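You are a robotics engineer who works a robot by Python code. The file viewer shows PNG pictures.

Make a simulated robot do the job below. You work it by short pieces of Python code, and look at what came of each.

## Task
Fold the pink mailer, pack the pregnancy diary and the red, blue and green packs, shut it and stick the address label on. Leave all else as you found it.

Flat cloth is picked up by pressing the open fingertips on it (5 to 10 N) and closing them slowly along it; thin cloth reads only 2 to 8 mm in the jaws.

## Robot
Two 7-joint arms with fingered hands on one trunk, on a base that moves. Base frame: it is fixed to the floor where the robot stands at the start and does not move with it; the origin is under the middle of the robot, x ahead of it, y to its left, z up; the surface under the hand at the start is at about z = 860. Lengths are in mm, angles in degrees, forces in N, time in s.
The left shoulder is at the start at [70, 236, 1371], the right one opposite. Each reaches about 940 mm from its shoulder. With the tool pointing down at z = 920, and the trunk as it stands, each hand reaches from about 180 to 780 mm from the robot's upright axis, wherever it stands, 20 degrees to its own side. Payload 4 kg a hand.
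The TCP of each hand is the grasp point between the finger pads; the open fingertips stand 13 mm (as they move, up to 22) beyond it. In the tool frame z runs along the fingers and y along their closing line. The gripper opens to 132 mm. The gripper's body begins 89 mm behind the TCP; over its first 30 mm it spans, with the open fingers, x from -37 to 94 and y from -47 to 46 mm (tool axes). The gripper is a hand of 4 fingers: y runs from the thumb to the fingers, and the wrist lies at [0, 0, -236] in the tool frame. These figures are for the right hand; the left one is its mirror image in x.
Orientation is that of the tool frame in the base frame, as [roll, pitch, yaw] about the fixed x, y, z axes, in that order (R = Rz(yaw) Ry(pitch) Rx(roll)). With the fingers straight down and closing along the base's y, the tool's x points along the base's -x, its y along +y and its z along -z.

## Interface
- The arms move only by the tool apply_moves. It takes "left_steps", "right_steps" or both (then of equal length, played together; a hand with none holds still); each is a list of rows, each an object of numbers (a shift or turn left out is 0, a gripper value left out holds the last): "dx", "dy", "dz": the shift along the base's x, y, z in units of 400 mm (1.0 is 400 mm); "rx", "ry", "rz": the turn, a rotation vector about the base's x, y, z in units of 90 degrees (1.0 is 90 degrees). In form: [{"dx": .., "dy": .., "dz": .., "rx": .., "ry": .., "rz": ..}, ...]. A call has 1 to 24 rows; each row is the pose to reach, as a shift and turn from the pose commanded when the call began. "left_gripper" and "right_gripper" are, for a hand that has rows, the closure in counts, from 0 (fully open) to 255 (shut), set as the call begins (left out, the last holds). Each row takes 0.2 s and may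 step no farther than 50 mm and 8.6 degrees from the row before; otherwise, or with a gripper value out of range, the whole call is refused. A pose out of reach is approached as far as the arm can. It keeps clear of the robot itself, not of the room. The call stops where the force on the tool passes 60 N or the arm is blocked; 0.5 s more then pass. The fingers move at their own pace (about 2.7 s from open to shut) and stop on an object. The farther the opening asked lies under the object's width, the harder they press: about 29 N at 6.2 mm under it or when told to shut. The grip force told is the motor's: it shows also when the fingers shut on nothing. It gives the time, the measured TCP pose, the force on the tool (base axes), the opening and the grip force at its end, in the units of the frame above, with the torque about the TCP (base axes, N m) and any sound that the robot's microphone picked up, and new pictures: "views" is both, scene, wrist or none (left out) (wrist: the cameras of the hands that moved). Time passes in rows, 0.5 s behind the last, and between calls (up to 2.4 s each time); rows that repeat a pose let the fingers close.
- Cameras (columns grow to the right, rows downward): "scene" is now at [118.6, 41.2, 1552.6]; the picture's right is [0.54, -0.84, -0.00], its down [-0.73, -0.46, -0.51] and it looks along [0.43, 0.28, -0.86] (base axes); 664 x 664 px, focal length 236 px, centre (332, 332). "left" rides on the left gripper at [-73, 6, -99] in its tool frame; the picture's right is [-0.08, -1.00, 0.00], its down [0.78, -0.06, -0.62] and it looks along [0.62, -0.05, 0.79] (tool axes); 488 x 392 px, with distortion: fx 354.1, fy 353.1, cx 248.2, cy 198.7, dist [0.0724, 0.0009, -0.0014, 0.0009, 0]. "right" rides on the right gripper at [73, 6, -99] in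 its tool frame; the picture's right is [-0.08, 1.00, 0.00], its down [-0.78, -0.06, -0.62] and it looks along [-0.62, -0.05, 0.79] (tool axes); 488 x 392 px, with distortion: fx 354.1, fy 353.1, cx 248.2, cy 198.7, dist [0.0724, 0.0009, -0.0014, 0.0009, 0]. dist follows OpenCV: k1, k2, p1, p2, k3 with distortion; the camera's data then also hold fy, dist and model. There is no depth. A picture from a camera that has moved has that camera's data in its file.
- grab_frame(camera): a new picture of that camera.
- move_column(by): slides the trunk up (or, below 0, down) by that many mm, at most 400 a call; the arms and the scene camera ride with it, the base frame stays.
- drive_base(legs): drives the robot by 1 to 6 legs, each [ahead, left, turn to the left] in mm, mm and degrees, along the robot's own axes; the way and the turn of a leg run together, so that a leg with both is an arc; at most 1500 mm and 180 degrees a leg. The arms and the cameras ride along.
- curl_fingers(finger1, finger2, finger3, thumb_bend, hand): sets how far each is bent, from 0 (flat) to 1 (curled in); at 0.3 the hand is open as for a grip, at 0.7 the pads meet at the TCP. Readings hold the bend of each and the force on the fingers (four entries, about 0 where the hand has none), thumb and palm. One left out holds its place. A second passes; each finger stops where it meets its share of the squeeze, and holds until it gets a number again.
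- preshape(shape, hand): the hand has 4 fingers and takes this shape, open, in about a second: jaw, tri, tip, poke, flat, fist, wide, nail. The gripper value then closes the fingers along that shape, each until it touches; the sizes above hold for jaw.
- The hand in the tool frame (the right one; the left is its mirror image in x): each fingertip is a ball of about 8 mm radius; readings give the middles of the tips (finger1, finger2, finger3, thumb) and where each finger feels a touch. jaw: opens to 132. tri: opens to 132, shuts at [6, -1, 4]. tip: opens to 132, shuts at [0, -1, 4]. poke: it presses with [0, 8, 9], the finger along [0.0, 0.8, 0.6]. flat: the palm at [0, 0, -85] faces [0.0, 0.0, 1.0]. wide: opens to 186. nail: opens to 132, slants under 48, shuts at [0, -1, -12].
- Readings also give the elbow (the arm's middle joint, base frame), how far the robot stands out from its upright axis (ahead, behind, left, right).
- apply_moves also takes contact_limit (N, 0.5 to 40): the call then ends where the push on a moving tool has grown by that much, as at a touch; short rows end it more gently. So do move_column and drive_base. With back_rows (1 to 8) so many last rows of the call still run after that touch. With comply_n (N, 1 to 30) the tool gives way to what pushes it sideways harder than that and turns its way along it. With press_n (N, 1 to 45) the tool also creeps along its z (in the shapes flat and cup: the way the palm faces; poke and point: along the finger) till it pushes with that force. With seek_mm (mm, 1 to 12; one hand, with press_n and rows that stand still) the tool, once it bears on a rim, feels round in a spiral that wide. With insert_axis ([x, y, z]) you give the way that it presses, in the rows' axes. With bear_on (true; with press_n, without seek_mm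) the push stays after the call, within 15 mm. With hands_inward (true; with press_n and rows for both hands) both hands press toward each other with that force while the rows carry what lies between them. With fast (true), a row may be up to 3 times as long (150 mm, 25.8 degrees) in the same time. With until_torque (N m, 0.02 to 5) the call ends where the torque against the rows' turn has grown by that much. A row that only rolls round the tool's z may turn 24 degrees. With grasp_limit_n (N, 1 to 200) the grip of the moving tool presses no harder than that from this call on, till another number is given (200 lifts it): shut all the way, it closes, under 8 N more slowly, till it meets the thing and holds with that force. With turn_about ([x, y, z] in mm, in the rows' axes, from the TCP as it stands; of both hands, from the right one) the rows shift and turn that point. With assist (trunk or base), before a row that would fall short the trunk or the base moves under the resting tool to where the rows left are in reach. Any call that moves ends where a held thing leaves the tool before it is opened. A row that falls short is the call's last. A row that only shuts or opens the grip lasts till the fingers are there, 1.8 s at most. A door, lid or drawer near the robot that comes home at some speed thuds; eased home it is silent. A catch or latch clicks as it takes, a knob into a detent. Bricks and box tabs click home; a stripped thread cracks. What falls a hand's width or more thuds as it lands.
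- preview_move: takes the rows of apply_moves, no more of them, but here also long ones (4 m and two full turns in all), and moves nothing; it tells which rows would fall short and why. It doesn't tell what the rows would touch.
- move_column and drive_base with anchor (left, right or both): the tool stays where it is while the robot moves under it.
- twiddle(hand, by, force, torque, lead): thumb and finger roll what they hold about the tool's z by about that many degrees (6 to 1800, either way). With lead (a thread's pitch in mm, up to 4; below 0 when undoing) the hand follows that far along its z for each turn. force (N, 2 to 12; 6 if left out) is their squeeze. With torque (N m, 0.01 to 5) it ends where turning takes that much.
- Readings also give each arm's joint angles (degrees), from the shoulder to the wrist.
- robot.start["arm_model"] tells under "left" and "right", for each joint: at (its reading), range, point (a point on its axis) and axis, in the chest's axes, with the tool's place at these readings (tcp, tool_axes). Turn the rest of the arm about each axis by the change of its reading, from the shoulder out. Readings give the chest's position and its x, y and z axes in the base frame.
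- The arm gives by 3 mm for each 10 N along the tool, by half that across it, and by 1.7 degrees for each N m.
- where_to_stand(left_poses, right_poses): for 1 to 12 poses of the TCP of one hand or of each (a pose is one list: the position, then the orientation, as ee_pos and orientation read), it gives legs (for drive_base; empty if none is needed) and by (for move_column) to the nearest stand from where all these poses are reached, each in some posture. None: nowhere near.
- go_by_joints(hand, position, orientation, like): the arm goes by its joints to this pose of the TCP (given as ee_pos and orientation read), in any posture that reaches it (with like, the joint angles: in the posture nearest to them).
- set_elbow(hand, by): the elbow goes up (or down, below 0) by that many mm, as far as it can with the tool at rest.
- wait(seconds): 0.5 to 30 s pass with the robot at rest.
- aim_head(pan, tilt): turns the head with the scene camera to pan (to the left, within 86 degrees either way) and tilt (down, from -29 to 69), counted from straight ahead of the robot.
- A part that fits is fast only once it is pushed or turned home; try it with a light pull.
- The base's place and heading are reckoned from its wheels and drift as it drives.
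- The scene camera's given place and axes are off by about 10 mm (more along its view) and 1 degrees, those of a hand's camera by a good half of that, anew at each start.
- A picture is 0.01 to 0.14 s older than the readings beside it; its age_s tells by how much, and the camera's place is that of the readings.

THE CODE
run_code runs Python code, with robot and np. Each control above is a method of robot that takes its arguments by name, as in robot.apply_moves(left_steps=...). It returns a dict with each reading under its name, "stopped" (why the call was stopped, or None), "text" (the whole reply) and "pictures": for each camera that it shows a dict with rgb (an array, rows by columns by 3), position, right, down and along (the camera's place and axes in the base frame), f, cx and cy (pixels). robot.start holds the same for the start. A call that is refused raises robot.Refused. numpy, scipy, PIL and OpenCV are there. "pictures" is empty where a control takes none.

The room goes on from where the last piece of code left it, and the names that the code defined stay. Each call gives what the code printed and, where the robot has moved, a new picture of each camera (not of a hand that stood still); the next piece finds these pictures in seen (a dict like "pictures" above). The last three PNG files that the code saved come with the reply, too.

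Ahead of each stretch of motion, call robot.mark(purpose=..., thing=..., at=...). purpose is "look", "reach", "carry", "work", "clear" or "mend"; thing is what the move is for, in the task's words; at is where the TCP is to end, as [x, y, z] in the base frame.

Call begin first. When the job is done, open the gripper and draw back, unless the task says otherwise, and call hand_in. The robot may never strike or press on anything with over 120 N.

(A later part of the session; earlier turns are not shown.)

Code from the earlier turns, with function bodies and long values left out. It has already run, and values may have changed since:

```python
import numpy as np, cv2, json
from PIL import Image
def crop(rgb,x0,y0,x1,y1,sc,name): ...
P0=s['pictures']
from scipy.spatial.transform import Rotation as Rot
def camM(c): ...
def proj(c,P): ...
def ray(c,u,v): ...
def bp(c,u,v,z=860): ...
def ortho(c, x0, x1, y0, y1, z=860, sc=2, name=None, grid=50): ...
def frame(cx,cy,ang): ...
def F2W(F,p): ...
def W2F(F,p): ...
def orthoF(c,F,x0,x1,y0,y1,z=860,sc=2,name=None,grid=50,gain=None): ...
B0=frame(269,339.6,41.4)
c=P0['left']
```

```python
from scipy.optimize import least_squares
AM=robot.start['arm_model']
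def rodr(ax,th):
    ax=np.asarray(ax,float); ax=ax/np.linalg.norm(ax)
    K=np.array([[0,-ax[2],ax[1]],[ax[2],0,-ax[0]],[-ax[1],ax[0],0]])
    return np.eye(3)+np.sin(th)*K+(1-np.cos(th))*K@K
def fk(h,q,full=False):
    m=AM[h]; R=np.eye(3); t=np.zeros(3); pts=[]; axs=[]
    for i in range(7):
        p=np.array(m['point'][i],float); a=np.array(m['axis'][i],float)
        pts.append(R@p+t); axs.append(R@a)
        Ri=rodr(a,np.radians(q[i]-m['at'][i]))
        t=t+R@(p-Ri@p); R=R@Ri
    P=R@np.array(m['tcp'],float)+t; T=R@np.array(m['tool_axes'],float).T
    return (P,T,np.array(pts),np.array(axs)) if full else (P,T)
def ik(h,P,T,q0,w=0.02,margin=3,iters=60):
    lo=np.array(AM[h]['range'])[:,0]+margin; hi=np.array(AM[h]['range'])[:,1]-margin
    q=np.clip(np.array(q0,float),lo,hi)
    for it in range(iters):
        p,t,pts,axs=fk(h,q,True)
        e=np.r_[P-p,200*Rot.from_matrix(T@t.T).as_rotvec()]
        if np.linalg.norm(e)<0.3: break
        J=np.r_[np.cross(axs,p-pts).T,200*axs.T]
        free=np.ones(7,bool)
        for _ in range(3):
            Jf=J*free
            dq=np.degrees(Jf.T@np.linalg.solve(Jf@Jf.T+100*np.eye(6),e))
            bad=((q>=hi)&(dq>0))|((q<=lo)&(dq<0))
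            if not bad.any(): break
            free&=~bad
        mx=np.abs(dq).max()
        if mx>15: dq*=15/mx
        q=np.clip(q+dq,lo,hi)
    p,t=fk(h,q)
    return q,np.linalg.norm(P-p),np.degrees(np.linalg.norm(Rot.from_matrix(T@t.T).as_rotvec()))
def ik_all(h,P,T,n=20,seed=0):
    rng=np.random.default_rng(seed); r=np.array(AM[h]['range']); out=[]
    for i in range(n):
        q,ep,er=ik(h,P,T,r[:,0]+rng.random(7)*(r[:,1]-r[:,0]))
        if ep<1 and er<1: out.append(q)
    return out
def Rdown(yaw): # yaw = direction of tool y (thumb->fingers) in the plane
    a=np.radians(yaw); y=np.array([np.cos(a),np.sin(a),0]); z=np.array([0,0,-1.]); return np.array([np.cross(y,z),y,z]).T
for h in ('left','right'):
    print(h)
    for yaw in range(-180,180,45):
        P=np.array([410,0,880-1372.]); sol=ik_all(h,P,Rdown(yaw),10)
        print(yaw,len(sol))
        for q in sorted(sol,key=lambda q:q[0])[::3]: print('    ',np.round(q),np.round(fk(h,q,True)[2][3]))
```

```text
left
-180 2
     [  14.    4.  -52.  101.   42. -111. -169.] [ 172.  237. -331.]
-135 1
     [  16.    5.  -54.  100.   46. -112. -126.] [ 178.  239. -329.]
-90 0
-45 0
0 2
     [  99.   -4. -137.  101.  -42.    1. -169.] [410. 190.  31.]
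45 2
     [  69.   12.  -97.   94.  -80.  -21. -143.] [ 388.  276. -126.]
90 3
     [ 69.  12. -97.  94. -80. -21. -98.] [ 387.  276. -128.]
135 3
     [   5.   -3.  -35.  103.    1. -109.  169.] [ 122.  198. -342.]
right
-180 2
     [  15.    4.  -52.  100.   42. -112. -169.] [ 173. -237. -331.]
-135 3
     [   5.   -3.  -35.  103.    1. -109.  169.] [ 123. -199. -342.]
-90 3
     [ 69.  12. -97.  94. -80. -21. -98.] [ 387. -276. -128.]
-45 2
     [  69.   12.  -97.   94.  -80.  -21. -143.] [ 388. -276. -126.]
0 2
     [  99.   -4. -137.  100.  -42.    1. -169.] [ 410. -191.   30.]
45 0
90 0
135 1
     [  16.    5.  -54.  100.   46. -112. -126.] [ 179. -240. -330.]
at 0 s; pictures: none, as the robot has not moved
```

```python
robot.mark(purpose="reach",thing="pink mailer",at=[398,269,1118])
r=robot.drive_base(legs=[[-16,73,41.5]])
print(r['text'])
r=robot.aim_head(pan=0,tilt=55)
print(r['text'])
S=r
g=robot.grab_frame(camera='right'); print(g.keys())
```

```text
t: 2.9
left_ee_pos: [96.1, 527.6, 1145.4]
left_orientation: [-179.9, -0.1, -138.6]
left_ft_force: [0.3, 0.2, 0.3]
left_moment: [-0.01, -0.01, 0.0]
left_grip_width: 131.8
left_grip_force: 0.0
left_shape: jaw
left_bend: [0.3, 0.3, 0.3, 0.3]
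left_finger forces: [0.0, 0.1, 0.1, 0.1, 0.0, 0.0]
left_fingertips: [[-23.1, 73.6, 4.7], [-0.1, 75.1, 4.9], [23.6, 73.6, 4.8], [0.1, -76.0, 4.1]]
left_joint angles: [-31.0, 138.5, 32.6, 132.0, -55.2, 23.0, -103.9]
left_elbow: [-163.2, 556.3, 1588.2]
right_ee_pos: [399.6, 266.0, 1116.6]
right_orientation: [-179.9, -0.1, -138.7]
right_ft_force: [-1.3, -0.1, 0.2]
right_moment: [0.02, -0.01, 0.01]
right_grip_width: 131.9
right_grip_force: 0.1
right_shape: jaw
right_bend: [0.3, 0.3, 0.3, 0.3]
right_finger forces: [0.1, 0.1, 0.1, 0.0, 0.0, 0.2]
right_fingertips: [[22.9, 74.1, 4.8], [0.2, 74.5, 5.3], [-23.3, 74.0, 4.6], [0.5, -75.3, 3.7]]
right_joint angles: [107.0, 34.2, -99.9, 115.6, -83.7, 12.5, 80.9]
right_elbow: [498.7, -5.9, 1456.4]
trunk travel left (down, up): [-850.0, 90.0]
robot x, y, heading: [-38.8, 60.6, 41.3]
stands out: [511.0, 288.0, 535.0, 474.0]
chest position: [-37.7, 65.4, 1369.3]
chest axes: [[0.7507, 0.6606, -0.0031], [-0.6606, 0.7507, -0.0006], [0.0019, 0.0025, 1.0]]
head pan, tilt: [32.5, 59.2]
t: 4.3
left_ee_pos: [96.2, 527.2, 1145.4]
left_orientation: [-179.9, -0.1, -138.6]
left_ft_force: [-0.6, 0.6, -0.3]
left_moment: [-0.02, -0.01, -0.02]
left_grip_width: 131.8
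left_grip_force: 0.0
left_shape: jaw
left_bend: [0.3, 0.3, 0.3, 0.3]
left_finger forces: [0.0, 0.0, 0.0, 0.1, 0.1, 0.1]
left_fingertips: [[-23.1, 73.6, 4.7], [-0.1, 75.1, 4.9], [23.6, 73.6, 4.8], [0.1, -76.0, 4.1]]
left_joint angles: [-30.9, 138.4, 32.6, 132.1, -55.2, 23.0, -103.9]
left_elbow: [-163.2, 556.3, 1588.2]
right_ee_pos: [400.0, 265.8, 1116.5]
right_orientation: [-179.9, -0.1, -138.7]
right_ft_force: [0.6, -0.3, 0.8]
right_moment: [-0.01, 0.0, 0.0]
right_grip_width: 131.9
right_grip_force: 0.1
right_shape: jaw
right_bend: [0.3, 0.3, 0.3, 0.3]
right_finger forces: [0.1, 0.1, 0.1, 0.0, 0.1, 0.1]
right_fingertips: [[22.9, 74.1, 4.8], [0.2, 74.5, 5.3], [-23.3, 74.0, 4.6], [0.5, -75.3, 3.7]]
right_joint angles: [107.0, 34.2, -99.9, 115.6, -83.7, 12.5, 80.9]
right_elbow: [498.7, -5.9, 1456.4]
trunk travel left (down, up): [-850.0, 90.0]
robot x, y, heading: [-38.9, 60.6, 41.3]
stands out: [511.0, 288.0, 535.0, 474.0]
chest position: [-37.4, 65.3, 1369.3]
chest axes: [[0.7508, 0.6605, -0.0033], [-0.6605, 0.7508, -0.0004], [0.0022, 0.0025, 1.0]]
head pan, tilt: [0.1, 55.1]
dict_keys(['stopped', 'text', 'taken', 'pictures'])
at 4 s; pictures: scene, right, left
```

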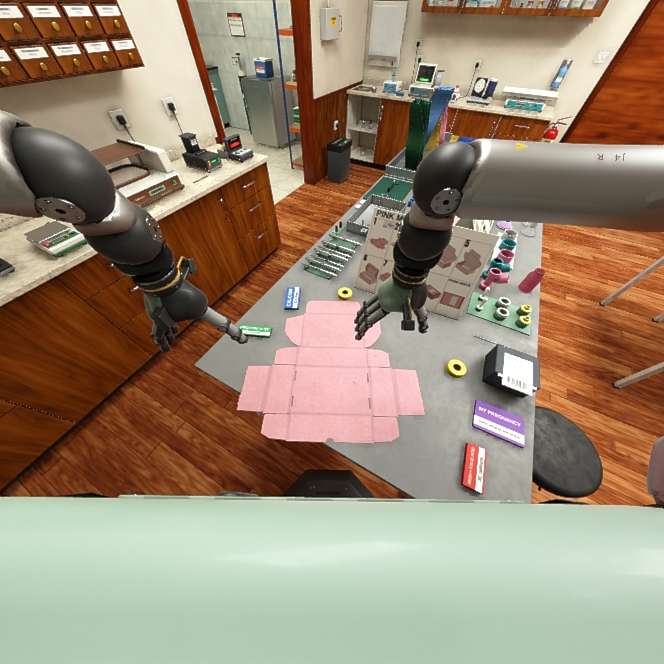

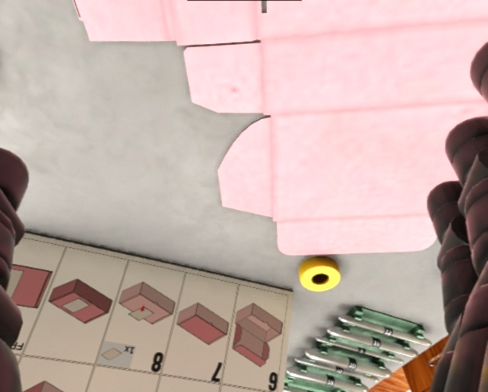

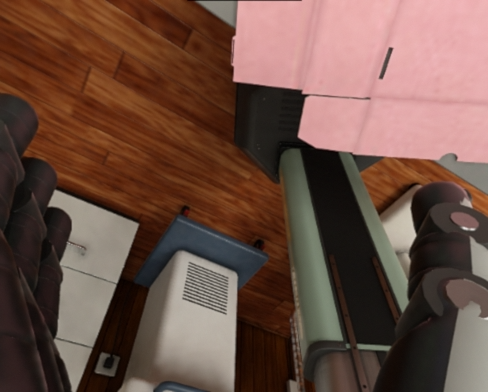

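```python
P1=dict(seen)
im=Image.fromarray(P1['right']['rgb']).rotate(180).crop((180,0,488,170)).resize((1540,850),Image.LANCZOS); im.save('a.png')
orthoF(P1['scene'],B0,-330,480,-650,480,860,1.3,'b.png');
crop(P1['scene']['rgb'],340,190,520,350,7,'c.png')
```

```text
at 4 s; pictures: a.png, b.png, c.png
```

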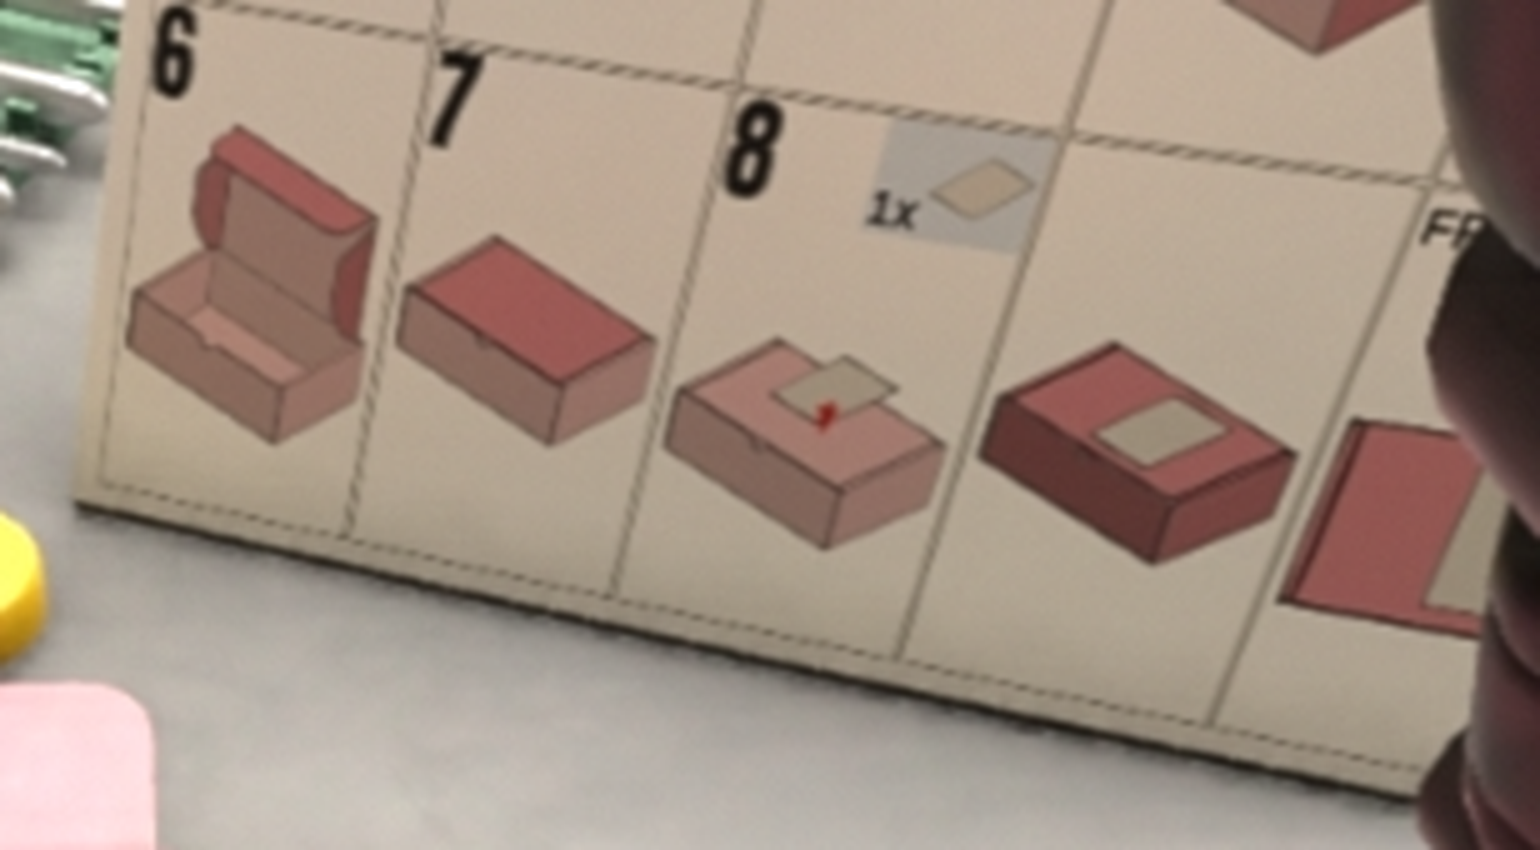

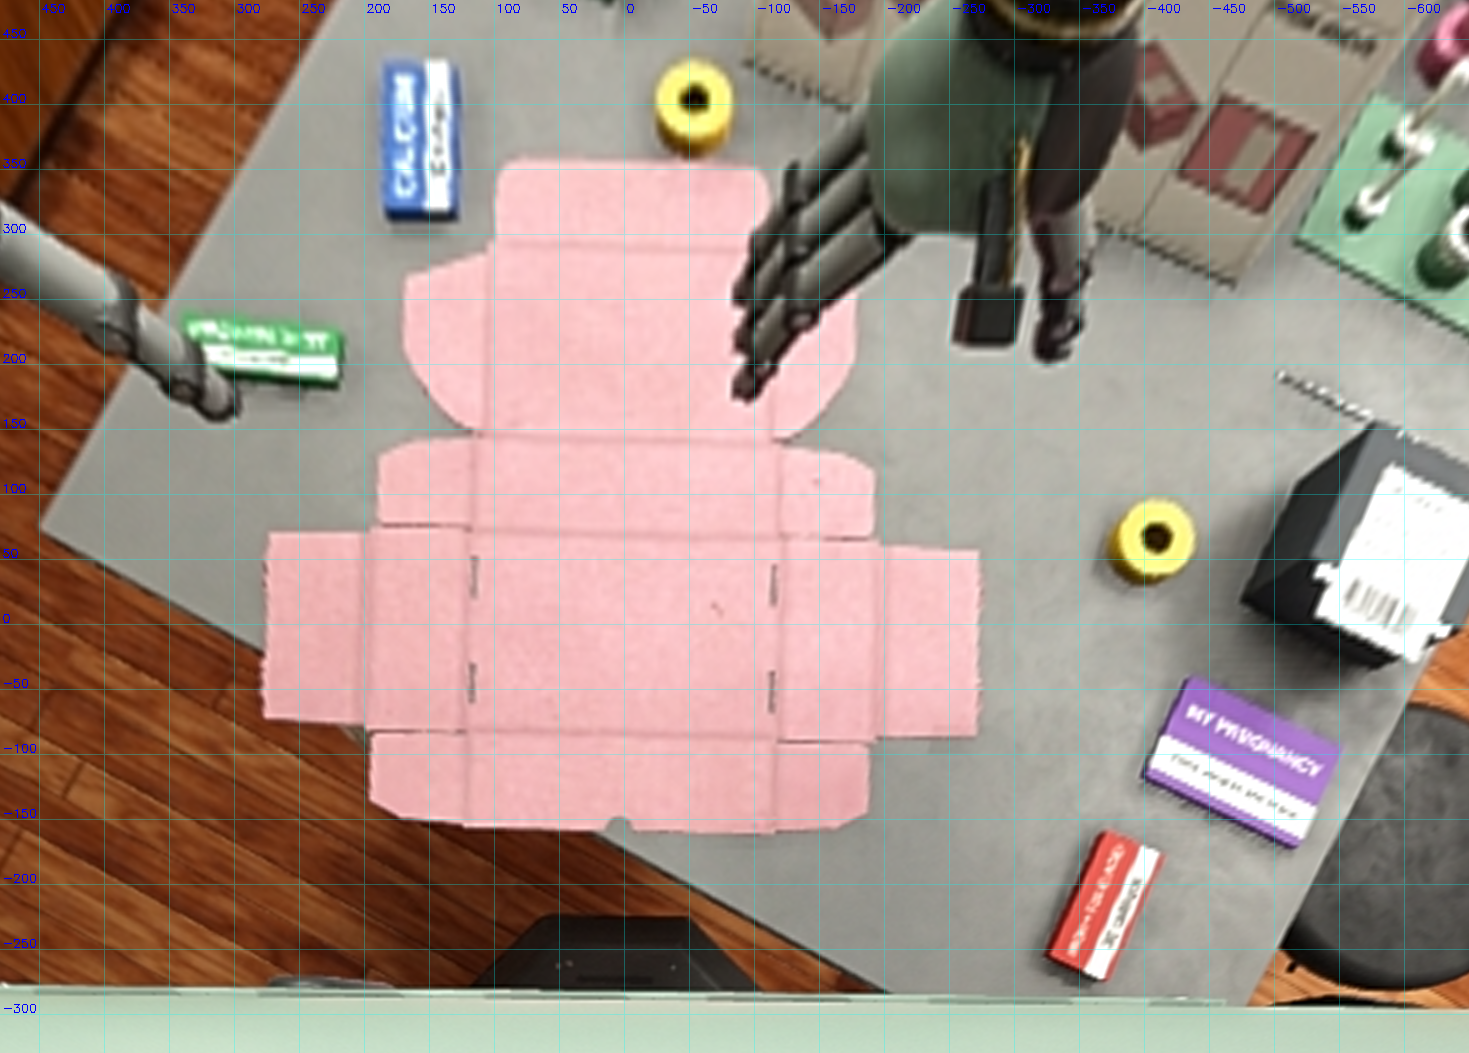

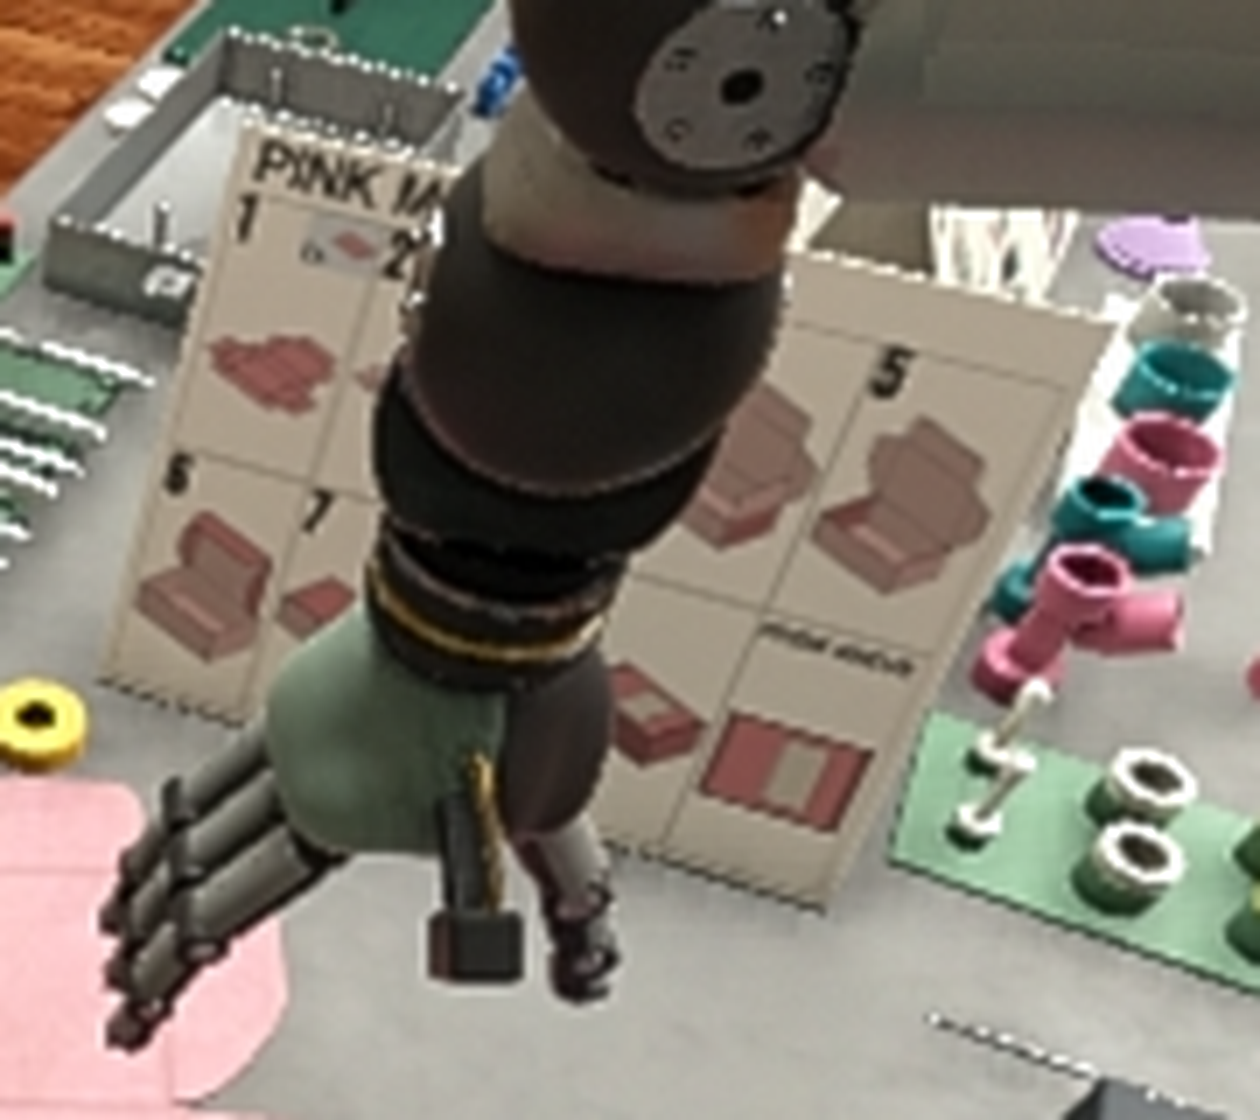

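```python
orthoF(P1['left'],B0,-180,60,-40,320,860,3.5,'a.png',gain=(150,1.5),grid=20);
orthoF(P1['right'],B0,0,440,-320,160,860,2.6,'b.png',gain=(200,2),grid=20);
crop(P1['scene']['rgb'],120,240,280,380,8,'c.png')
```

```text
at 4 s; pictures: a.png, b.png, c.png
```

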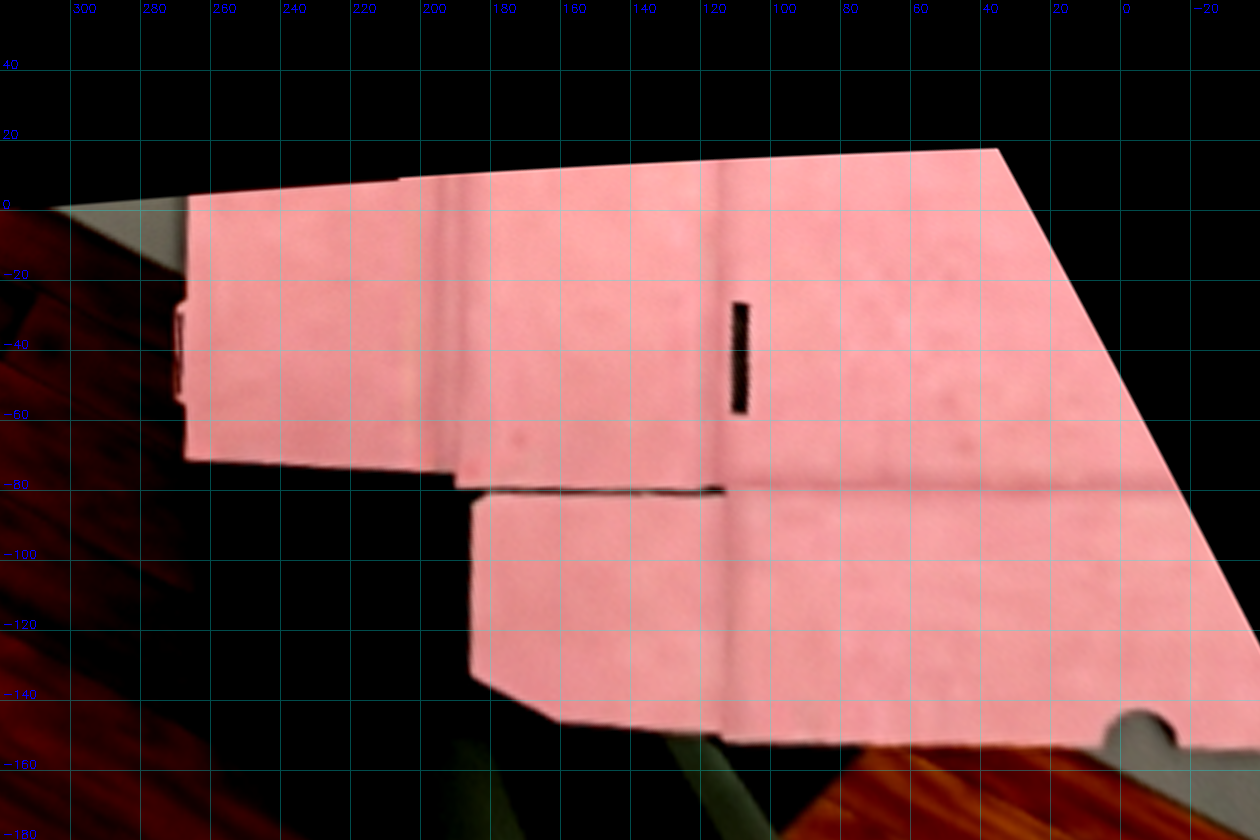

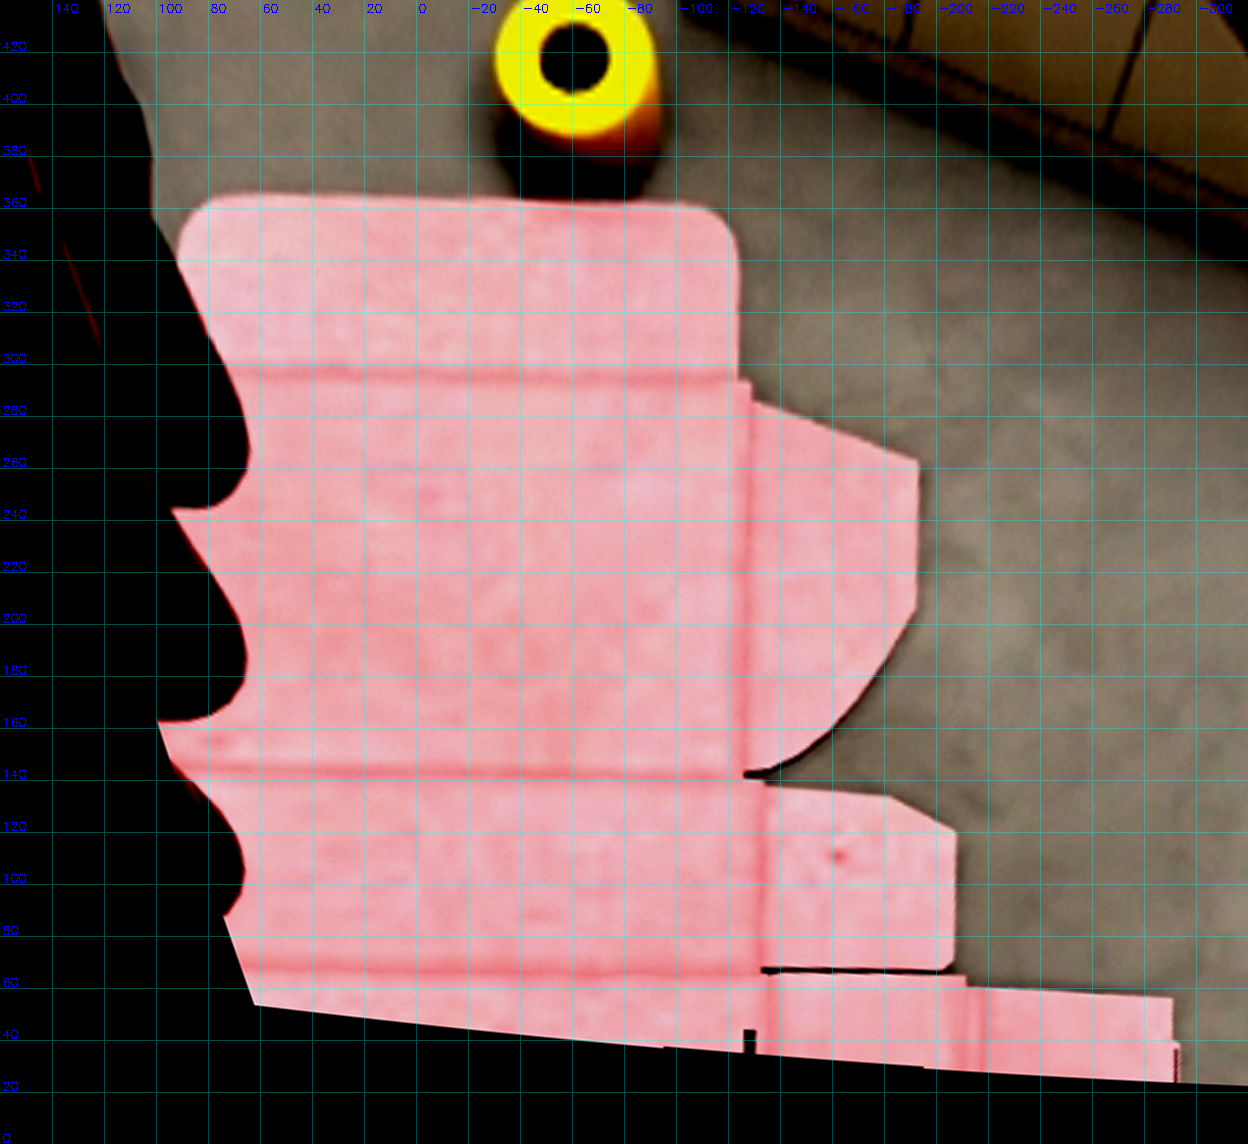

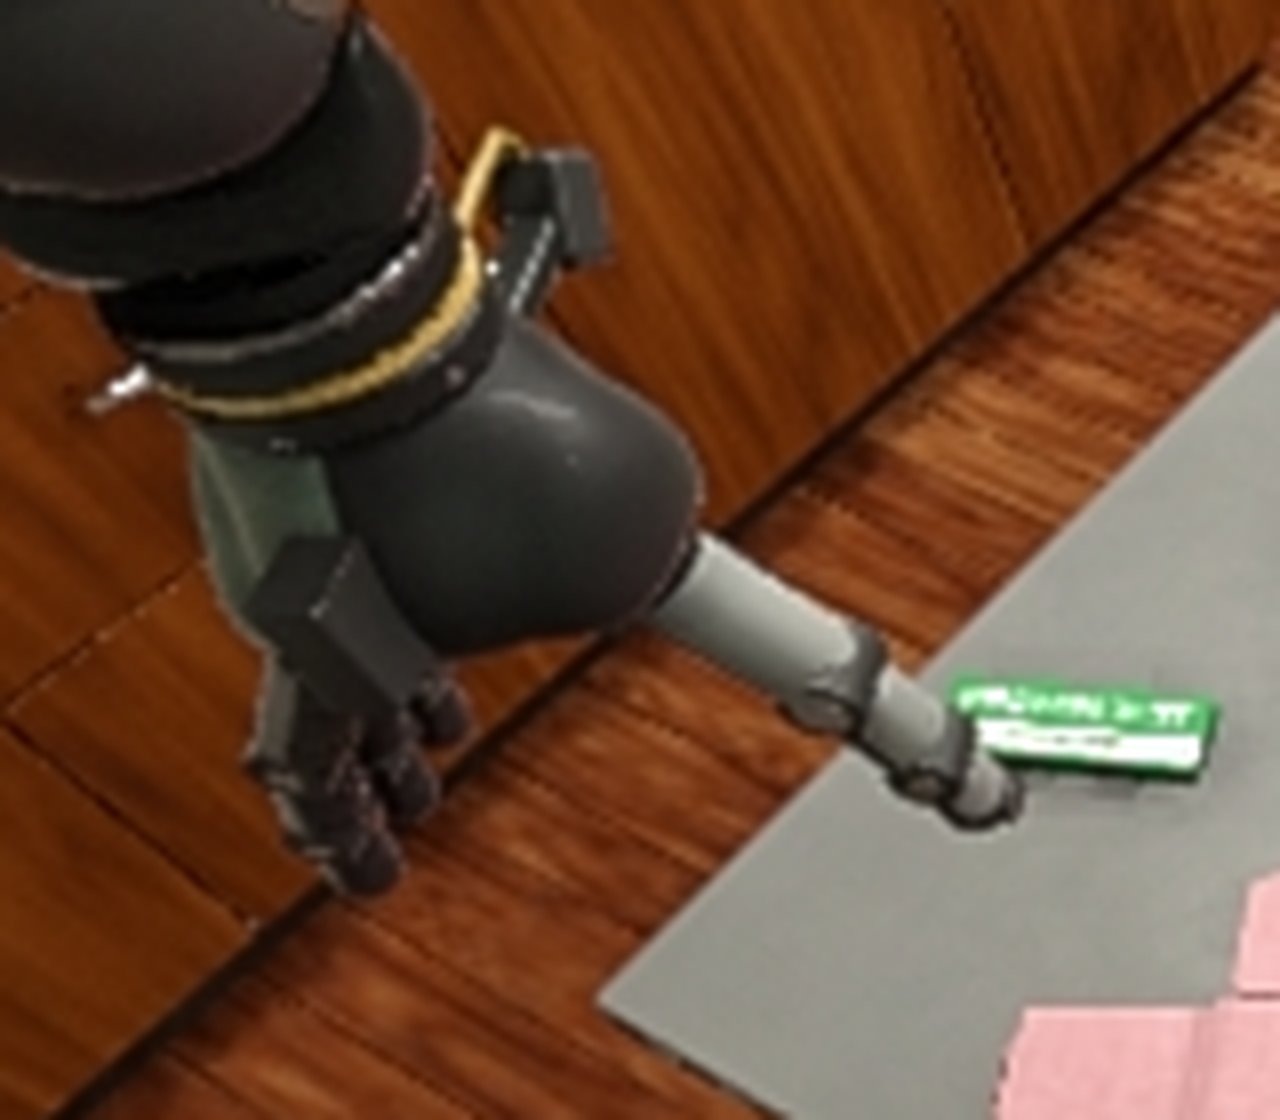

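```python
from scipy.spatial.transform import Slerp
from scipy.interpolate import CubicSpline, PchipInterpolator
ZT=860.
B=frame(*F2W(B0,[-4,-9,0])[:2],41.4-0.6); B['o'][2]=ZT
ST={}; LOG=[]; PICS=[]
def upd(r):
    for k,v in r.items():
        if k not in('pictures','text'): ST[k]=v
    LOG.append({k:v for k,v in r.items() if k!='pictures'})
    return r
upd(S)
def pose(h):  # world
    return np.array(ST[h+'_ee_pos'],float),Rot.from_euler('xyz',ST[h+'_orientation'],degrees=True).as_matrix()
def poseB(h,F=None):
    F=F or B; P,T=pose(h); return W2F(F,P),F['R'].T@T
def toW(p,T,F=None):
    F=F or B; return F2W(F,p),F['R']@T
def Rx(a): return Rot.from_euler('x',a,degrees=True).as_matrix()
def Ry(a): return Rot.from_euler('y',a,degrees=True).as_matrix()
def Rz(a): return Rot.from_euler('z',a,degrees=True).as_matrix()
def ori(yaw,tu=0,tv=0):
    # tu: tool z leans toward +u ; tv: toward +v
    return Ry(-tu)@Rx(tv)@Rdown(yaw)
def chest():
    return np.array(ST['chest position'],float),np.array(ST['chest axes'],float).T
def ikB(h,p,T,q0=None,F=None):
    P,TW=toW(p,T,F); c,C=chest()
    return ik(h,C.T@(P-c),C.T@TW,q0 if q0 is not None else ST[h+'_joint angles'])
def tips(h,F=None):
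    p,T=poseB(h,F); return p+np.array(ST[h+'_fingertips'])@T.T
def brief(hs=('left','right')):
    print('t',ST.get('t'),'stopped',ST.get('stopped'))
    for h in hs:
        p,T=poseB(h); f=B['R'].T@np.array(ST[h+'_ft_force']); m=B['R'].T@np.array(ST[h+'_moment'])
        print(h,'p',p.round(1),'z',T[:,2].round(3),'y',T[:,1].round(3),'F',f.round(1),'M',m.round(2),'w',ST[h+'_grip_width'],'gf',ST[h+'_grip_force'],ST[h+'_shape'],'ff',ST[h+'_finger forces'])
        print('    tips',tips(h).round(1).tolist(),'q',ST[h+'_joint angles'])
def extra(r):
    known=('t:','left_','right_','trunk travel','robot x','stands out','chest','head pan')
    for l in r['text'].split('\n'):
        if l.strip() and (not l.startswith(known) or 'touch' in l or 'mean' in l): print('   >',l)
def path(wps,n,ease=True,smooth=True,rotw=4.0):
    # wps: list of (p,T) incl. start. returns n poses
    P=np.array([w[0] for w in wps],float); Rs=Rot.from_matrix(np.array([w[1] for w in wps]))
    d=[max(np.linalg.norm(P[i+1]-P[i]),rotw*np.degrees((Rs[i+1]*Rs[i].inv()).magnitude()),1e-3) for i in range(len(P)-1)]
    s=np.r_[0,np.cumsum(d)]; s/=s[-1]
    t=np.arange(1,n+1)/n
    if ease:
        a=0.22; vm=1/(1-a)
        t=np.where(t<a,vm*t*t/(2*a),np.where(t>1-a,1-vm*(1-t)**2/(2*a),vm*(t-a/2)))
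    t=np.clip(t,0,1)
    pp=PchipInterpolator(s,P)(t) if smooth and len(P)>2 else np.stack([np.interp(t,s,P[:,i]) for i in range(3)],1)
    rr=Slerp(s,Rs)(t).as_matrix()
    return list(zip(pp,rr))
def rows(h,poses,F=None,base=None):
    P0_,T0=base if base is not None else pose(h); out=[]
    for p,T in poses:
        P,TW=toW(p,T,F); d=(P-P0_)/400; rv=np.degrees(Rot.from_matrix(TW@T0.T).as_rotvec())/90
        out.append(dict(dx=float(d[0]),dy=float(d[1]),dz=float(d[2]),rx=float(rv[0]),ry=float(rv[1]),rz=float(rv[2])))
    return out
def maxstep(h,poses):
    a=[poseB(h)]+list(poses)
    return max(np.linalg.norm(a[i+1][0]-a[i][0]) for i in range(len(poses))),max(np.degrees(Rot.from_matrix(a[i+1][1]@a[i][1].T).magnitude()) for i in range(len(poses)))
def auto(h,wps,step=40,rstep=7.5,nmin=2,**k):
    for n in range(nmin,120):
        ps=path([poseB(h)]+list(wps),n,**k); a,b=maxstep(h,ps)
        if a<=step and b<=rstep: return ps
def mv(L=None,R=None,lg=None,rg=None,quiet=False,**kw):
    if L is not None and R is not None:
        n=max(len(L),len(R)); L=list(L)+[L[-1]]*(n-len(L)); R=list(R)+[R[-1]]*(n-len(R))
    a={}
    if L is not None: a['left_steps']=rows('left',L)
    if R is not None: a['right_steps']=rows('right',R)
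    if lg is not None: a['left_gripper']=int(lg)
    if rg is not None: a['right_gripper']=int(rg)
    r=upd(robot.apply_moves(**a,**kw)); extra(r)
    if not quiet: brief([h for h,x in (('left',L),('right',R)) if x is not None])
    return r
def pv(L=None,R=None):
    a={}
    if L is not None: a['left_steps']=rows('left',L)
    if R is not None: a['right_steps']=rows('right',R)
    print(robot.preview_move(**a)['text'])
def mark(purpose,thing,p): robot.mark(purpose=purpose,thing=thing,at=[float(x) for x in F2W(B,p)])
def cnt(w): return int(round(np.clip((132-w)/132*255,0,255)))
def grab(*cams):
    out={}
    for c in cams:
        p=robot.grab_frame(camera=c)['pictures'][c]; p=dict(p); p['name']=c
        if c!='scene': p['tcp']=pose(c)
        out[c]=p; PICS.append(p)
    return out
brief()
qn=[69,12,-97,94,-80,-21,-8]
for p,T in [([-175,90,40],ori(180,20)),([-110,90,0],ori(180,20)),([-60,90,70],ori(180,20)),([-10,90,60],ori(180,20)),([-60,200,50],ori(90)),([-60,200,50],ori(180))]:
    q,e1,e2=ikB('left',np.array(p,float),T,qn); print(p,q.round(),round(e1,1),round(e2,1))
Rp=auto('right',[(np.array([20,-55,40.]),ori(90))]); print(len(Rp)); pv(R=Rp)
```

```text
t 4.3 stopped None
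left p [ -4.3 264.  285.4] z [-0.002 -0.002 -1.   ] y [-0.01   1.    -0.002] F [-0.1  0.8 -0.3] M [-0.02  0.01 -0.02] w 131.8 gf 0.0 jaw ff [0.0, 0.0, 0.0, 0.1, 0.1, 0.1]
    tips [[18.0, 337.8, 280.5], [-5.0, 339.1, 280.4], [-28.7, 337.3, 280.5], [-3.6, 188.0, 281.4]] q [-30.9, 138.4, 32.6, 132.1, -55.2, 23.0, -103.9]
right p [  54.8 -132.4  256.5] z [-0.002 -0.002 -1.   ] y [-0.009  1.    -0.002] F [ 0.3 -0.6  0.8] M [-0.01  0.01  0.  ] w 131.9 gf 0.1 jaw ff [0.1, 0.1, 0.1, 0.0, 0.1, 0.1]
    tips [[31.3, -58.5, 251.6], [54.0, -57.9, 251.1], [77.5, -58.2, 251.7], [55.0, -207.7, 252.9]] q [107.0, 34.2, -99.9, 115.6, -83.7, 12.5, 80.9]
[-175, 90, 40] [  86.  -20. -140.  138.  -81.  -45.   74.] 0.2 0.0
[-110, 90, 0] [  72.   11. -125.  126.  -81.  -54.   33.] 0.0 0.0
[-60, 90, 70] [  84.   15. -118.  132.  -81.  -42.   29.] 0.0 0.0
[-10, 90, 60] [  77.   23. -108.  123.  -81.  -43.   11.] 0.0 0.0
[-60, 200, 50] [  78.   46. -107.  126.  -73.  -22. -103.] 0.2 0.0
[-60, 200, 50] [ 70.  47. -98. 125. -79. -24. -14.] 0.0 0.0
8
every row is in reach
right fingertips at the last pose, as now bent (base frame): [[257.0, 341.0, 896.0], [274.0, 356.0, 897.0], [291.0, 371.0, 897.0], [371.0, 243.0, 897.0]]
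at 4 s; pictures: scene
```

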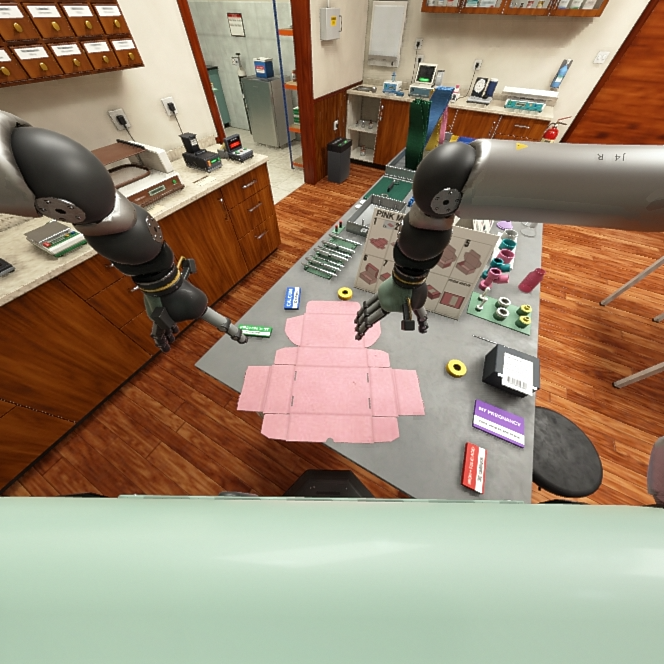

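```python
def P6(p,T,F=None):
    P,TW=toW(np.array(p,float),T,F); return [float(x) for x in np.r_[P,Rot.from_matrix(TW).as_euler('xyz',degrees=True)]]
for ps in [[([-130,90,0],ori(180,20))],[([-130,95,40],ori(180,20))],[([-140,95,40],ori(180,20,-10))],[([-60,90,70],ori(180,20))]]:
    r=robot.where_to_stand(left_poses=[P6(*x) for x in ps]); print(ps[0][0],r['text'])
    for q0 in ([69,12,-97,94,-80,-21,-8],[60,60,-90,130,-60,-20,0],[40,50,-60,130,-60,-60,0]):
        q,e1,e2=ikB('left',np.array(ps[0][0],float),ps[0][1],q0); print('   ',q.round(),round(e1,1),round(e2,1),fk('left',q,True)[2][3].round())
```

```text
[-130, 90, 0] legs: []
by: 0.0
    [  75.    4. -131.  128.  -81.  -53.   43.] 0.2 0.0 [ 396.  235. -110.]
    [  75.    3. -132.  128.  -80.  -53.   43.] 0.0 0.0 [ 398.  231. -106.]
    [  75.    3. -131.  128.  -81.  -53.   43.] 0.0 0.0 [ 397.  232. -107.]
[-130, 95, 40] legs: []
by: 0.0
    [  84.   -1. -132.  135.  -81.  -47.   53.] 0.0 0.0 [408. 203. -57.]
    [  84.   -2. -132.  135.  -81.  -47.   53.] 0.0 0.0 [408. 202. -56.]
    [  84.   -2. -132.  135.  -81.  -47.   53.] 0.0 0.0 [408. 202. -56.]
[-140, 95, 40] legs: []
by: 0.0
    [  64.   28. -114.  139.  -81.  -64.   18.] 0.2 0.1 [ 347.  374. -151.]
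    [  64.   28. -114.  139.  -81.  -64.   19.] 0.1 0.0 [ 347.  374. -151.]
    [  64.   28. -114.  139.  -81.  -64.   19.] 0.1 0.0 [ 347.  374. -151.]
[-60, 90, 70] legs: []
by: 0.0
    [  84.   15. -118.  132.  -81.  -42.   29.] 0.0 0.0 [405. 298. -47.]
    [  85.   15. -119.  132.  -81.  -41.   29.] 0.1 0.0 [406. 297. -44.]
    [  86.   14. -120.  132.  -79.  -41.   30.] 0.0 0.0 [407. 293. -39.]
at 4 s; pictures: scene
```

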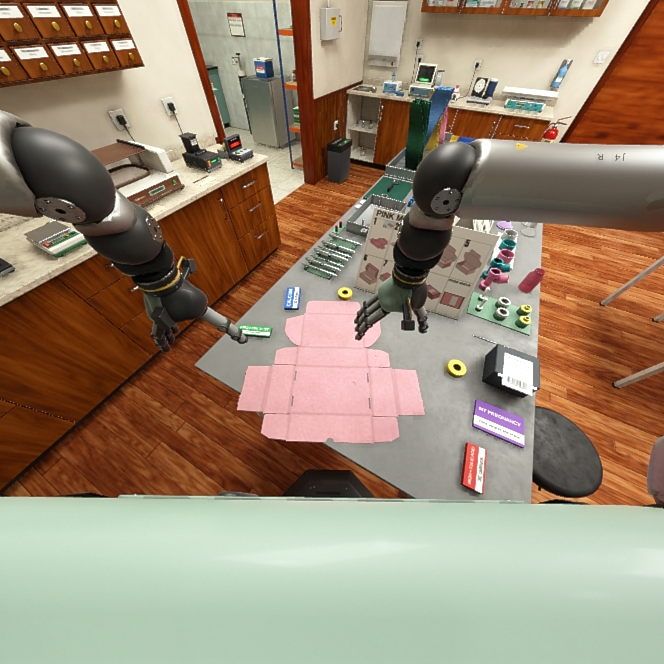

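```python
from scipy.optimize import minimize
def best_margin(h,P,T,seeds):
    rg=np.array(AM[h]['range']); best=(-99,None)
    for q0 in seeds:
        q,e1,e2=ik(h,P,T,q0,margin=0)
        if e1>1 or e2>1: continue
        # walk the null space both ways
        for sgn in (1,-1):
            qq=q.copy(); prev=None
            for it in range(30):
                m=np.minimum(qq-rg[:,0],rg[:,1]-qq)[:6].min()
                if m>best[0]: best=(m,qq.copy())
                p,t,pts,axs=fk(h,qq,True); J=np.r_[np.cross(axs,p-pts).T,200*axs.T]
                n=np.linalg.svd(J)[2][-1]
                if prev is None: n=n*sgn
                elif n@prev<0: n=-n
                prev=n
                q2,e1,e2=ik(h,P,T,qq+n*6,margin=0,iters=8)
                if e1>1 or e2>1 or np.abs(q2-qq).max()<0.5: break
                qq=q2
        break
    return best
seeds=[[69,12,-97,94,-80,-21,-8],[69,12,-97,94,-80,-21,90],[69,12,-97,94,-80,-21,-90],[30,40,-60,100,-40,-60,0]]
KP=[([-130,90,0],ori(180,20)),([-100,90,60],ori(180,20)),([-15,90,65],ori(180,20)),([-90,200,45],ori(180)),([20,55,25],ori(-90)),([235,150,0],ori(180)),([-45,240,0],ori(180,0,-20)),([0,150,150],ori(180)),([100,50,280],ori(180)),([100,100,260],ori(180,0,-45)),([375,160,10],ori(180,20))]
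for D in (410,470):
  for zc in (1369,1459):
    print('D',D,'zc',zc)
    for p,T in KP:
        m,q=best_margin('left',np.array([p[0]+D-5,p[1],p[2]+860-zc],float),T,seeds)
        print('   ',p,round(m,1),None if q is None else q.round())
```

```text
D 410 zc 1369
    [-130, 90, 0] 9.2 [  80.   -3. -138.  129.  -73.  -51.   47.]
    [-100, 90, 60] 7.8 [  92.    0. -132.  136.  -72.  -42.   46.]
    [-15, 90, 65] 17.2 [  94.   15. -127.  127.  -64.  -37.   19.]
    [-90, 200, 45] 13.2 [  81.   46. -115.  131.  -69.  -25.   -9.]
    [20, 55, 25] 23.6 [  88.   15. -120.  102.  -60.   -8.   86.]
    [235, 150, 0] 24.0 [  81.    8. -121.   46.  -60.   15.  -46.]
    [-45, 240, 0] 29.0 [ 48.  67. -82. 115. -53. -11. -53.]
    [0, 150, 150] 19.2 [ 109.   32. -124.  125.  -62.    1.   -2.]
    [100, 50, 280] 23.8 [ 125.   12. -123.  101.  -59.   29.   -3.]
    [100, 100, 260] 34.7 [ 89.  57. -93. 109. -49.  24. -30.]
    [375, 160, 10] 1.9 [  73.   -6. -145.   12.  -36.   29.  -38.]
D 410 zc 1459
    [-130, 90, 0] 29.9 [  45.   29. -111.  114.  -53.  -72.  -20.]
    [-100, 90, 60] 15.5 [  74.   10. -131.  122.  -68.  -55.   24.]
    [-15, 90, 65] 23.3 [  76.   20. -124.  114.  -59.  -47.    1.]
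    [-90, 200, 45] 26.1 [  69.   44. -117.  118.  -58.  -32.  -22.]
    [20, 55, 25] 26.9 [  75.   13. -120.   89.  -56.  -14.   76.]
    [235, 150, 0] 6.9 [  66.   -7. -140.   14.  -48.   34.  -45.]
    [-45, 240, 0] 42.6 [ 46.  60. -92. 101. -41. -10. -62.]
    [0, 150, 150] 22.9 [  93.   32. -122.  117.  -61.  -10.   -8.]
    [100, 50, 280] 23.5 [ 112.   13. -122.   99.  -61.   17.   -5.]
    [100, 100, 260] 39.8 [ 78.  55. -94. 104. -44.  20. -38.]
    [375, 160, 10] -99 None
D 470 zc 1369
    [-130, 90, 0] 15.6 [  81.   10. -131.  124.  -66.  -48.   23.]
    [-100, 90, 60] 14.6 [  92.   12. -128.  129.  -67.  -39.   25.]
    [-15, 90, 65] 21.9 [  92.   20. -122.  118.  -62.  -32.    4.]
    [-90, 200, 45] 21.7 [  92.   41. -125.  122.  -59.  -16.  -14.]
    [20, 55, 25] 24.5 [  88.   13. -120.   90.  -60.   -2.   77.]
    [235, 150, 0] 20.5 [  55.   -2.   -8.   25.  -26.  -78. -147.]
    [-45, 240, 0] 37.5 [  72.   60. -107.  106.  -47.   -2.  -50.]
    [0, 150, 150] 21.6 [ 108.   30. -123.  113.  -62.    6.  -10.]
    [100, 50, 280] 20.5 [ 122.    8. -127.   87.  -60.   34.  -12.]
    [100, 100, 260] 41.2 [  98.   49. -106.   96.  -42.   32.  -30.]
    [375, 160, 10] -99 None
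D 470 zc 1459
    [-130, 90, 0] 34.2 [ 41.  33. -97. 110. -49. -68. -37.]
    [-100, 90, 60] 22.0 [  74.   19. -125.  116.  -61.  -50.    5.]
    [-15, 90, 65] 32.4 [  5.  16. -31. 107. -50. -83. -96.]
    [-90, 200, 45] 27.8 [  75.   40. -119.  109.  -56.  -23.  -25.]
    [20, 55, 25] 27.7 [  75.   10. -119.   77.  -56.   -7.   68.]
    [235, 150, 0] -99 None
    [-45, 240, 0] 43.4 [  58.   54. -104.   92.  -40.   -3.  -58.]
    [0, 150, 150] 23.8 [  94.   29. -122.  105.  -60.   -4.  -16.]
    [100, 50, 280] 21.8 [ 109.    9. -123.   84.  -62.   22.  -15.]
    [100, 100, 260] 43.8 [  85.   47. -103.   91.  -40.   28.  -39.]
    [375, 160, 10] -99 None
at 4 s; pictures: none, as the robot has not moved
```

```python
for c in ('left','right'):
    p=dict(P1[c]); p['name']=c; p['tcp']=pose(c); PICS.append(p)
p=dict(P1['scene']); p['name']='scene'; PICS.append(p)
mark('reach','pink mailer',[20,-55,24])
r=mv(R=auto('right',[(np.array([20,-55,40.]),ori(90))]),rg=cnt(60))
mark('reach','pink mailer front wall',[-135,100,50])
r=upd(robot.preshape(shape='nail',hand='left')); extra(r)
T=ori(180,20,-12); p=np.array([-135,100,50.])
q,e1,e2=ikB('left',p,T,[64,28,-114,135,-75,-60,18]); print(q,e1,e2)
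x=P6(p,T)
try:
    r=upd(robot.go_by_joints(hand='left',position=x[:3],orientation=x[3:],like=[float(a) for a in q])); extra(r)
except robot.Refused as e: print('refused',e)
brief()
```

```text
> right joints allow a turn about the tool's z of: [90.0, -270.0]
t 7.1 stopped None
right p [ 17.2 -55.6  43.1] z [-0.002  0.002 -1.   ] y [0.    1.    0.002] F [0.2 0.1 0.3] M [-0.02 -0.01  0.02] w 59.4 gf 0.0 jaw ff [0.0, 0.0, 0.0, 0.0, 0.1, 0.1]
    tips [[-5.5, -17.7, 38.4], [17.5, -17.2, 38.5], [40.1, -18.4, 38.8], [17.8, -93.9, 38.9]] q [89.5, 17.0, -118.4, 105.8, -62.4, -8.1, 87.5]
[ 52.05583913  39.10761433 -98.07758941 141.         -79.63689156
 -64.78011459   0.86702423] 0.25900899494089313 0.03903730456325107
refused it found no way there; nothing moved
t 8.0 stopped None
left p [ -4.1 264.5 285.4] z [-0.002 -0.002 -1.   ] y [-0.01   1.    -0.002] F [ 0.1  0.  -0.4] M [-0.01 -0.02  0.  ] w 131.9 gf 0.1 nail ff [0.0, 0.1, 0.1, 0.0, 0.0, 0.1]
    tips [[17.4, 366.7, 297.1], [-4.8, 339.6, 280.4], [-27.6, 366.6, 297.4], [-3.3, 189.1, 282.3]] q [-30.7, 138.4, 32.7, 132.1, -55.3, 23.3, -103.9]
right p [ 17.  -55.8  42.9] z [-0.002  0.002 -1.   ] y [0.    1.    0.002] F [ 0.8  0.3 -0.1] M [-0.01 -0.03 -0.01] w 59.4 gf 0.1 jaw ff [0.0, 0.1, 0.1, 0.0, 0.0, 0.0]
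    tips [[-5.7, -17.9, 38.2], [17.3, -17.4, 38.3], [39.9, -18.6, 38.6], [17.6, -94.1, 38.7]] q [89.5, 17.0, -118.4, 105.8, -62.3, -8.1, 87.5]
at 8 s; pictures: scene, right
```

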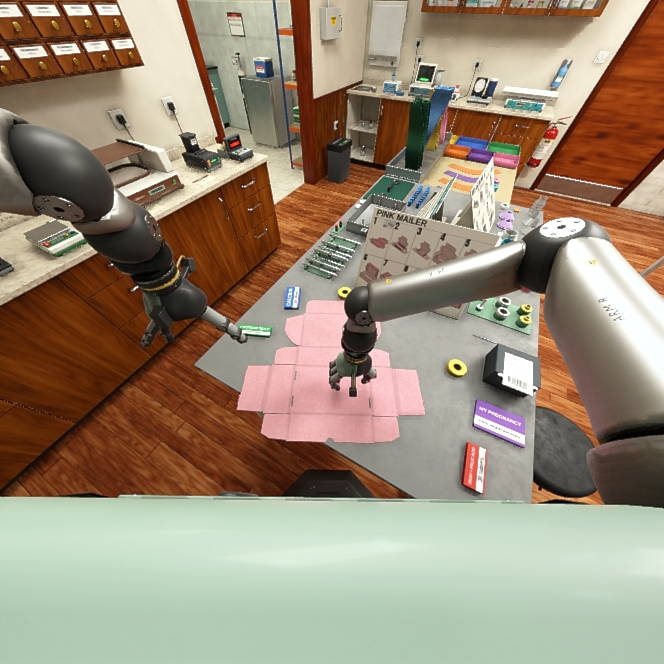

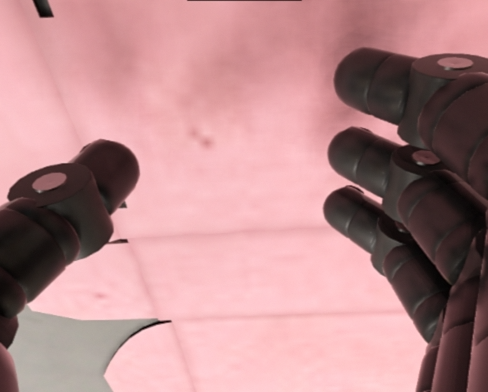

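```python
def keep():
    for c,p in seen.items():
        p=dict(p); p['name']=c
        if c!='scene': p['tcp']=pose(c)
        PICS.append(p)
keep()
T=ori(180,20,-12); p=np.array([-135,100,50.])
Lp=auto('left',[(p,T)],step=45,rstep=8); print(len(Lp)); pv(L=Lp)
for via in ([-150,330,120],[-130,380,60],[-100,300,60]):
    Lp=auto('left',[(np.array(via,float),ori(130,5,-5)),(p,T)],step=45,rstep=8); print(via,len(Lp)); pv(L=Lp[:24])
```

```text
15
left hand would fall short: row 7, 8, 9, 10, 11, 12, 13, 14, 15 (row 7: joint 1, 4 at its end (1 is at the shoulder); short by 5.0 mm and 1.0 degrees; another posture of the arm reaches the last pose; with assist the robot looks for a place from which the rows are in reach)
left fingertips at the last pose, as now bent (base frame): [[14.0, 271.0, 882.0], [54.0, 271.0, 880.0], [41.0, 235.0, 891.0], [160.0, 363.0, 933.0]]
[-150, 330, 120] 18
left hand would fall short: row 6, 7, 8, 9, 10, 11, 12, 13, 14, 15, 16, 17, 18 (row 6: joint 1, 4 at its end (1 is at the shoulder); short by 35.0 mm and 6.0 degrees; another posture of the arm reaches the last pose; with assist the robot looks for a place from which the rows are in reach)
left fingertips at the last pose, as now bent (base frame): [[14.0, 271.0, 882.0], [54.0, 271.0, 880.0], [41.0, 235.0, 891.0], [160.0, 363.0, 933.0]]
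[-130, 380, 60] 22
every row is in reach
left fingertips at the last pose, as now bent (base frame): [[14.0, 271.0, 882.0], [54.0, 271.0, 880.0], [41.0, 235.0, 891.0], [160.0, 363.0, 933.0]]
[-100, 300, 60] 18
left hand would fall short: row 13, 14, 15, 16, 17, 18 (row 13: joint 1, 2 at its end (1 is at the shoulder); short by 12.0 mm and 3.0 degrees; another posture of the arm reaches the last pose; with assist the robot looks for a place from which the rows are in reach)
left fingertips at the last pose, as now bent (base frame): [[14.0, 271.0, 882.0], [54.0, 271.0, 880.0], [41.0, 235.0, 891.0], [160.0, 363.0, 933.0]]
at 8 s; pictures: scene
```

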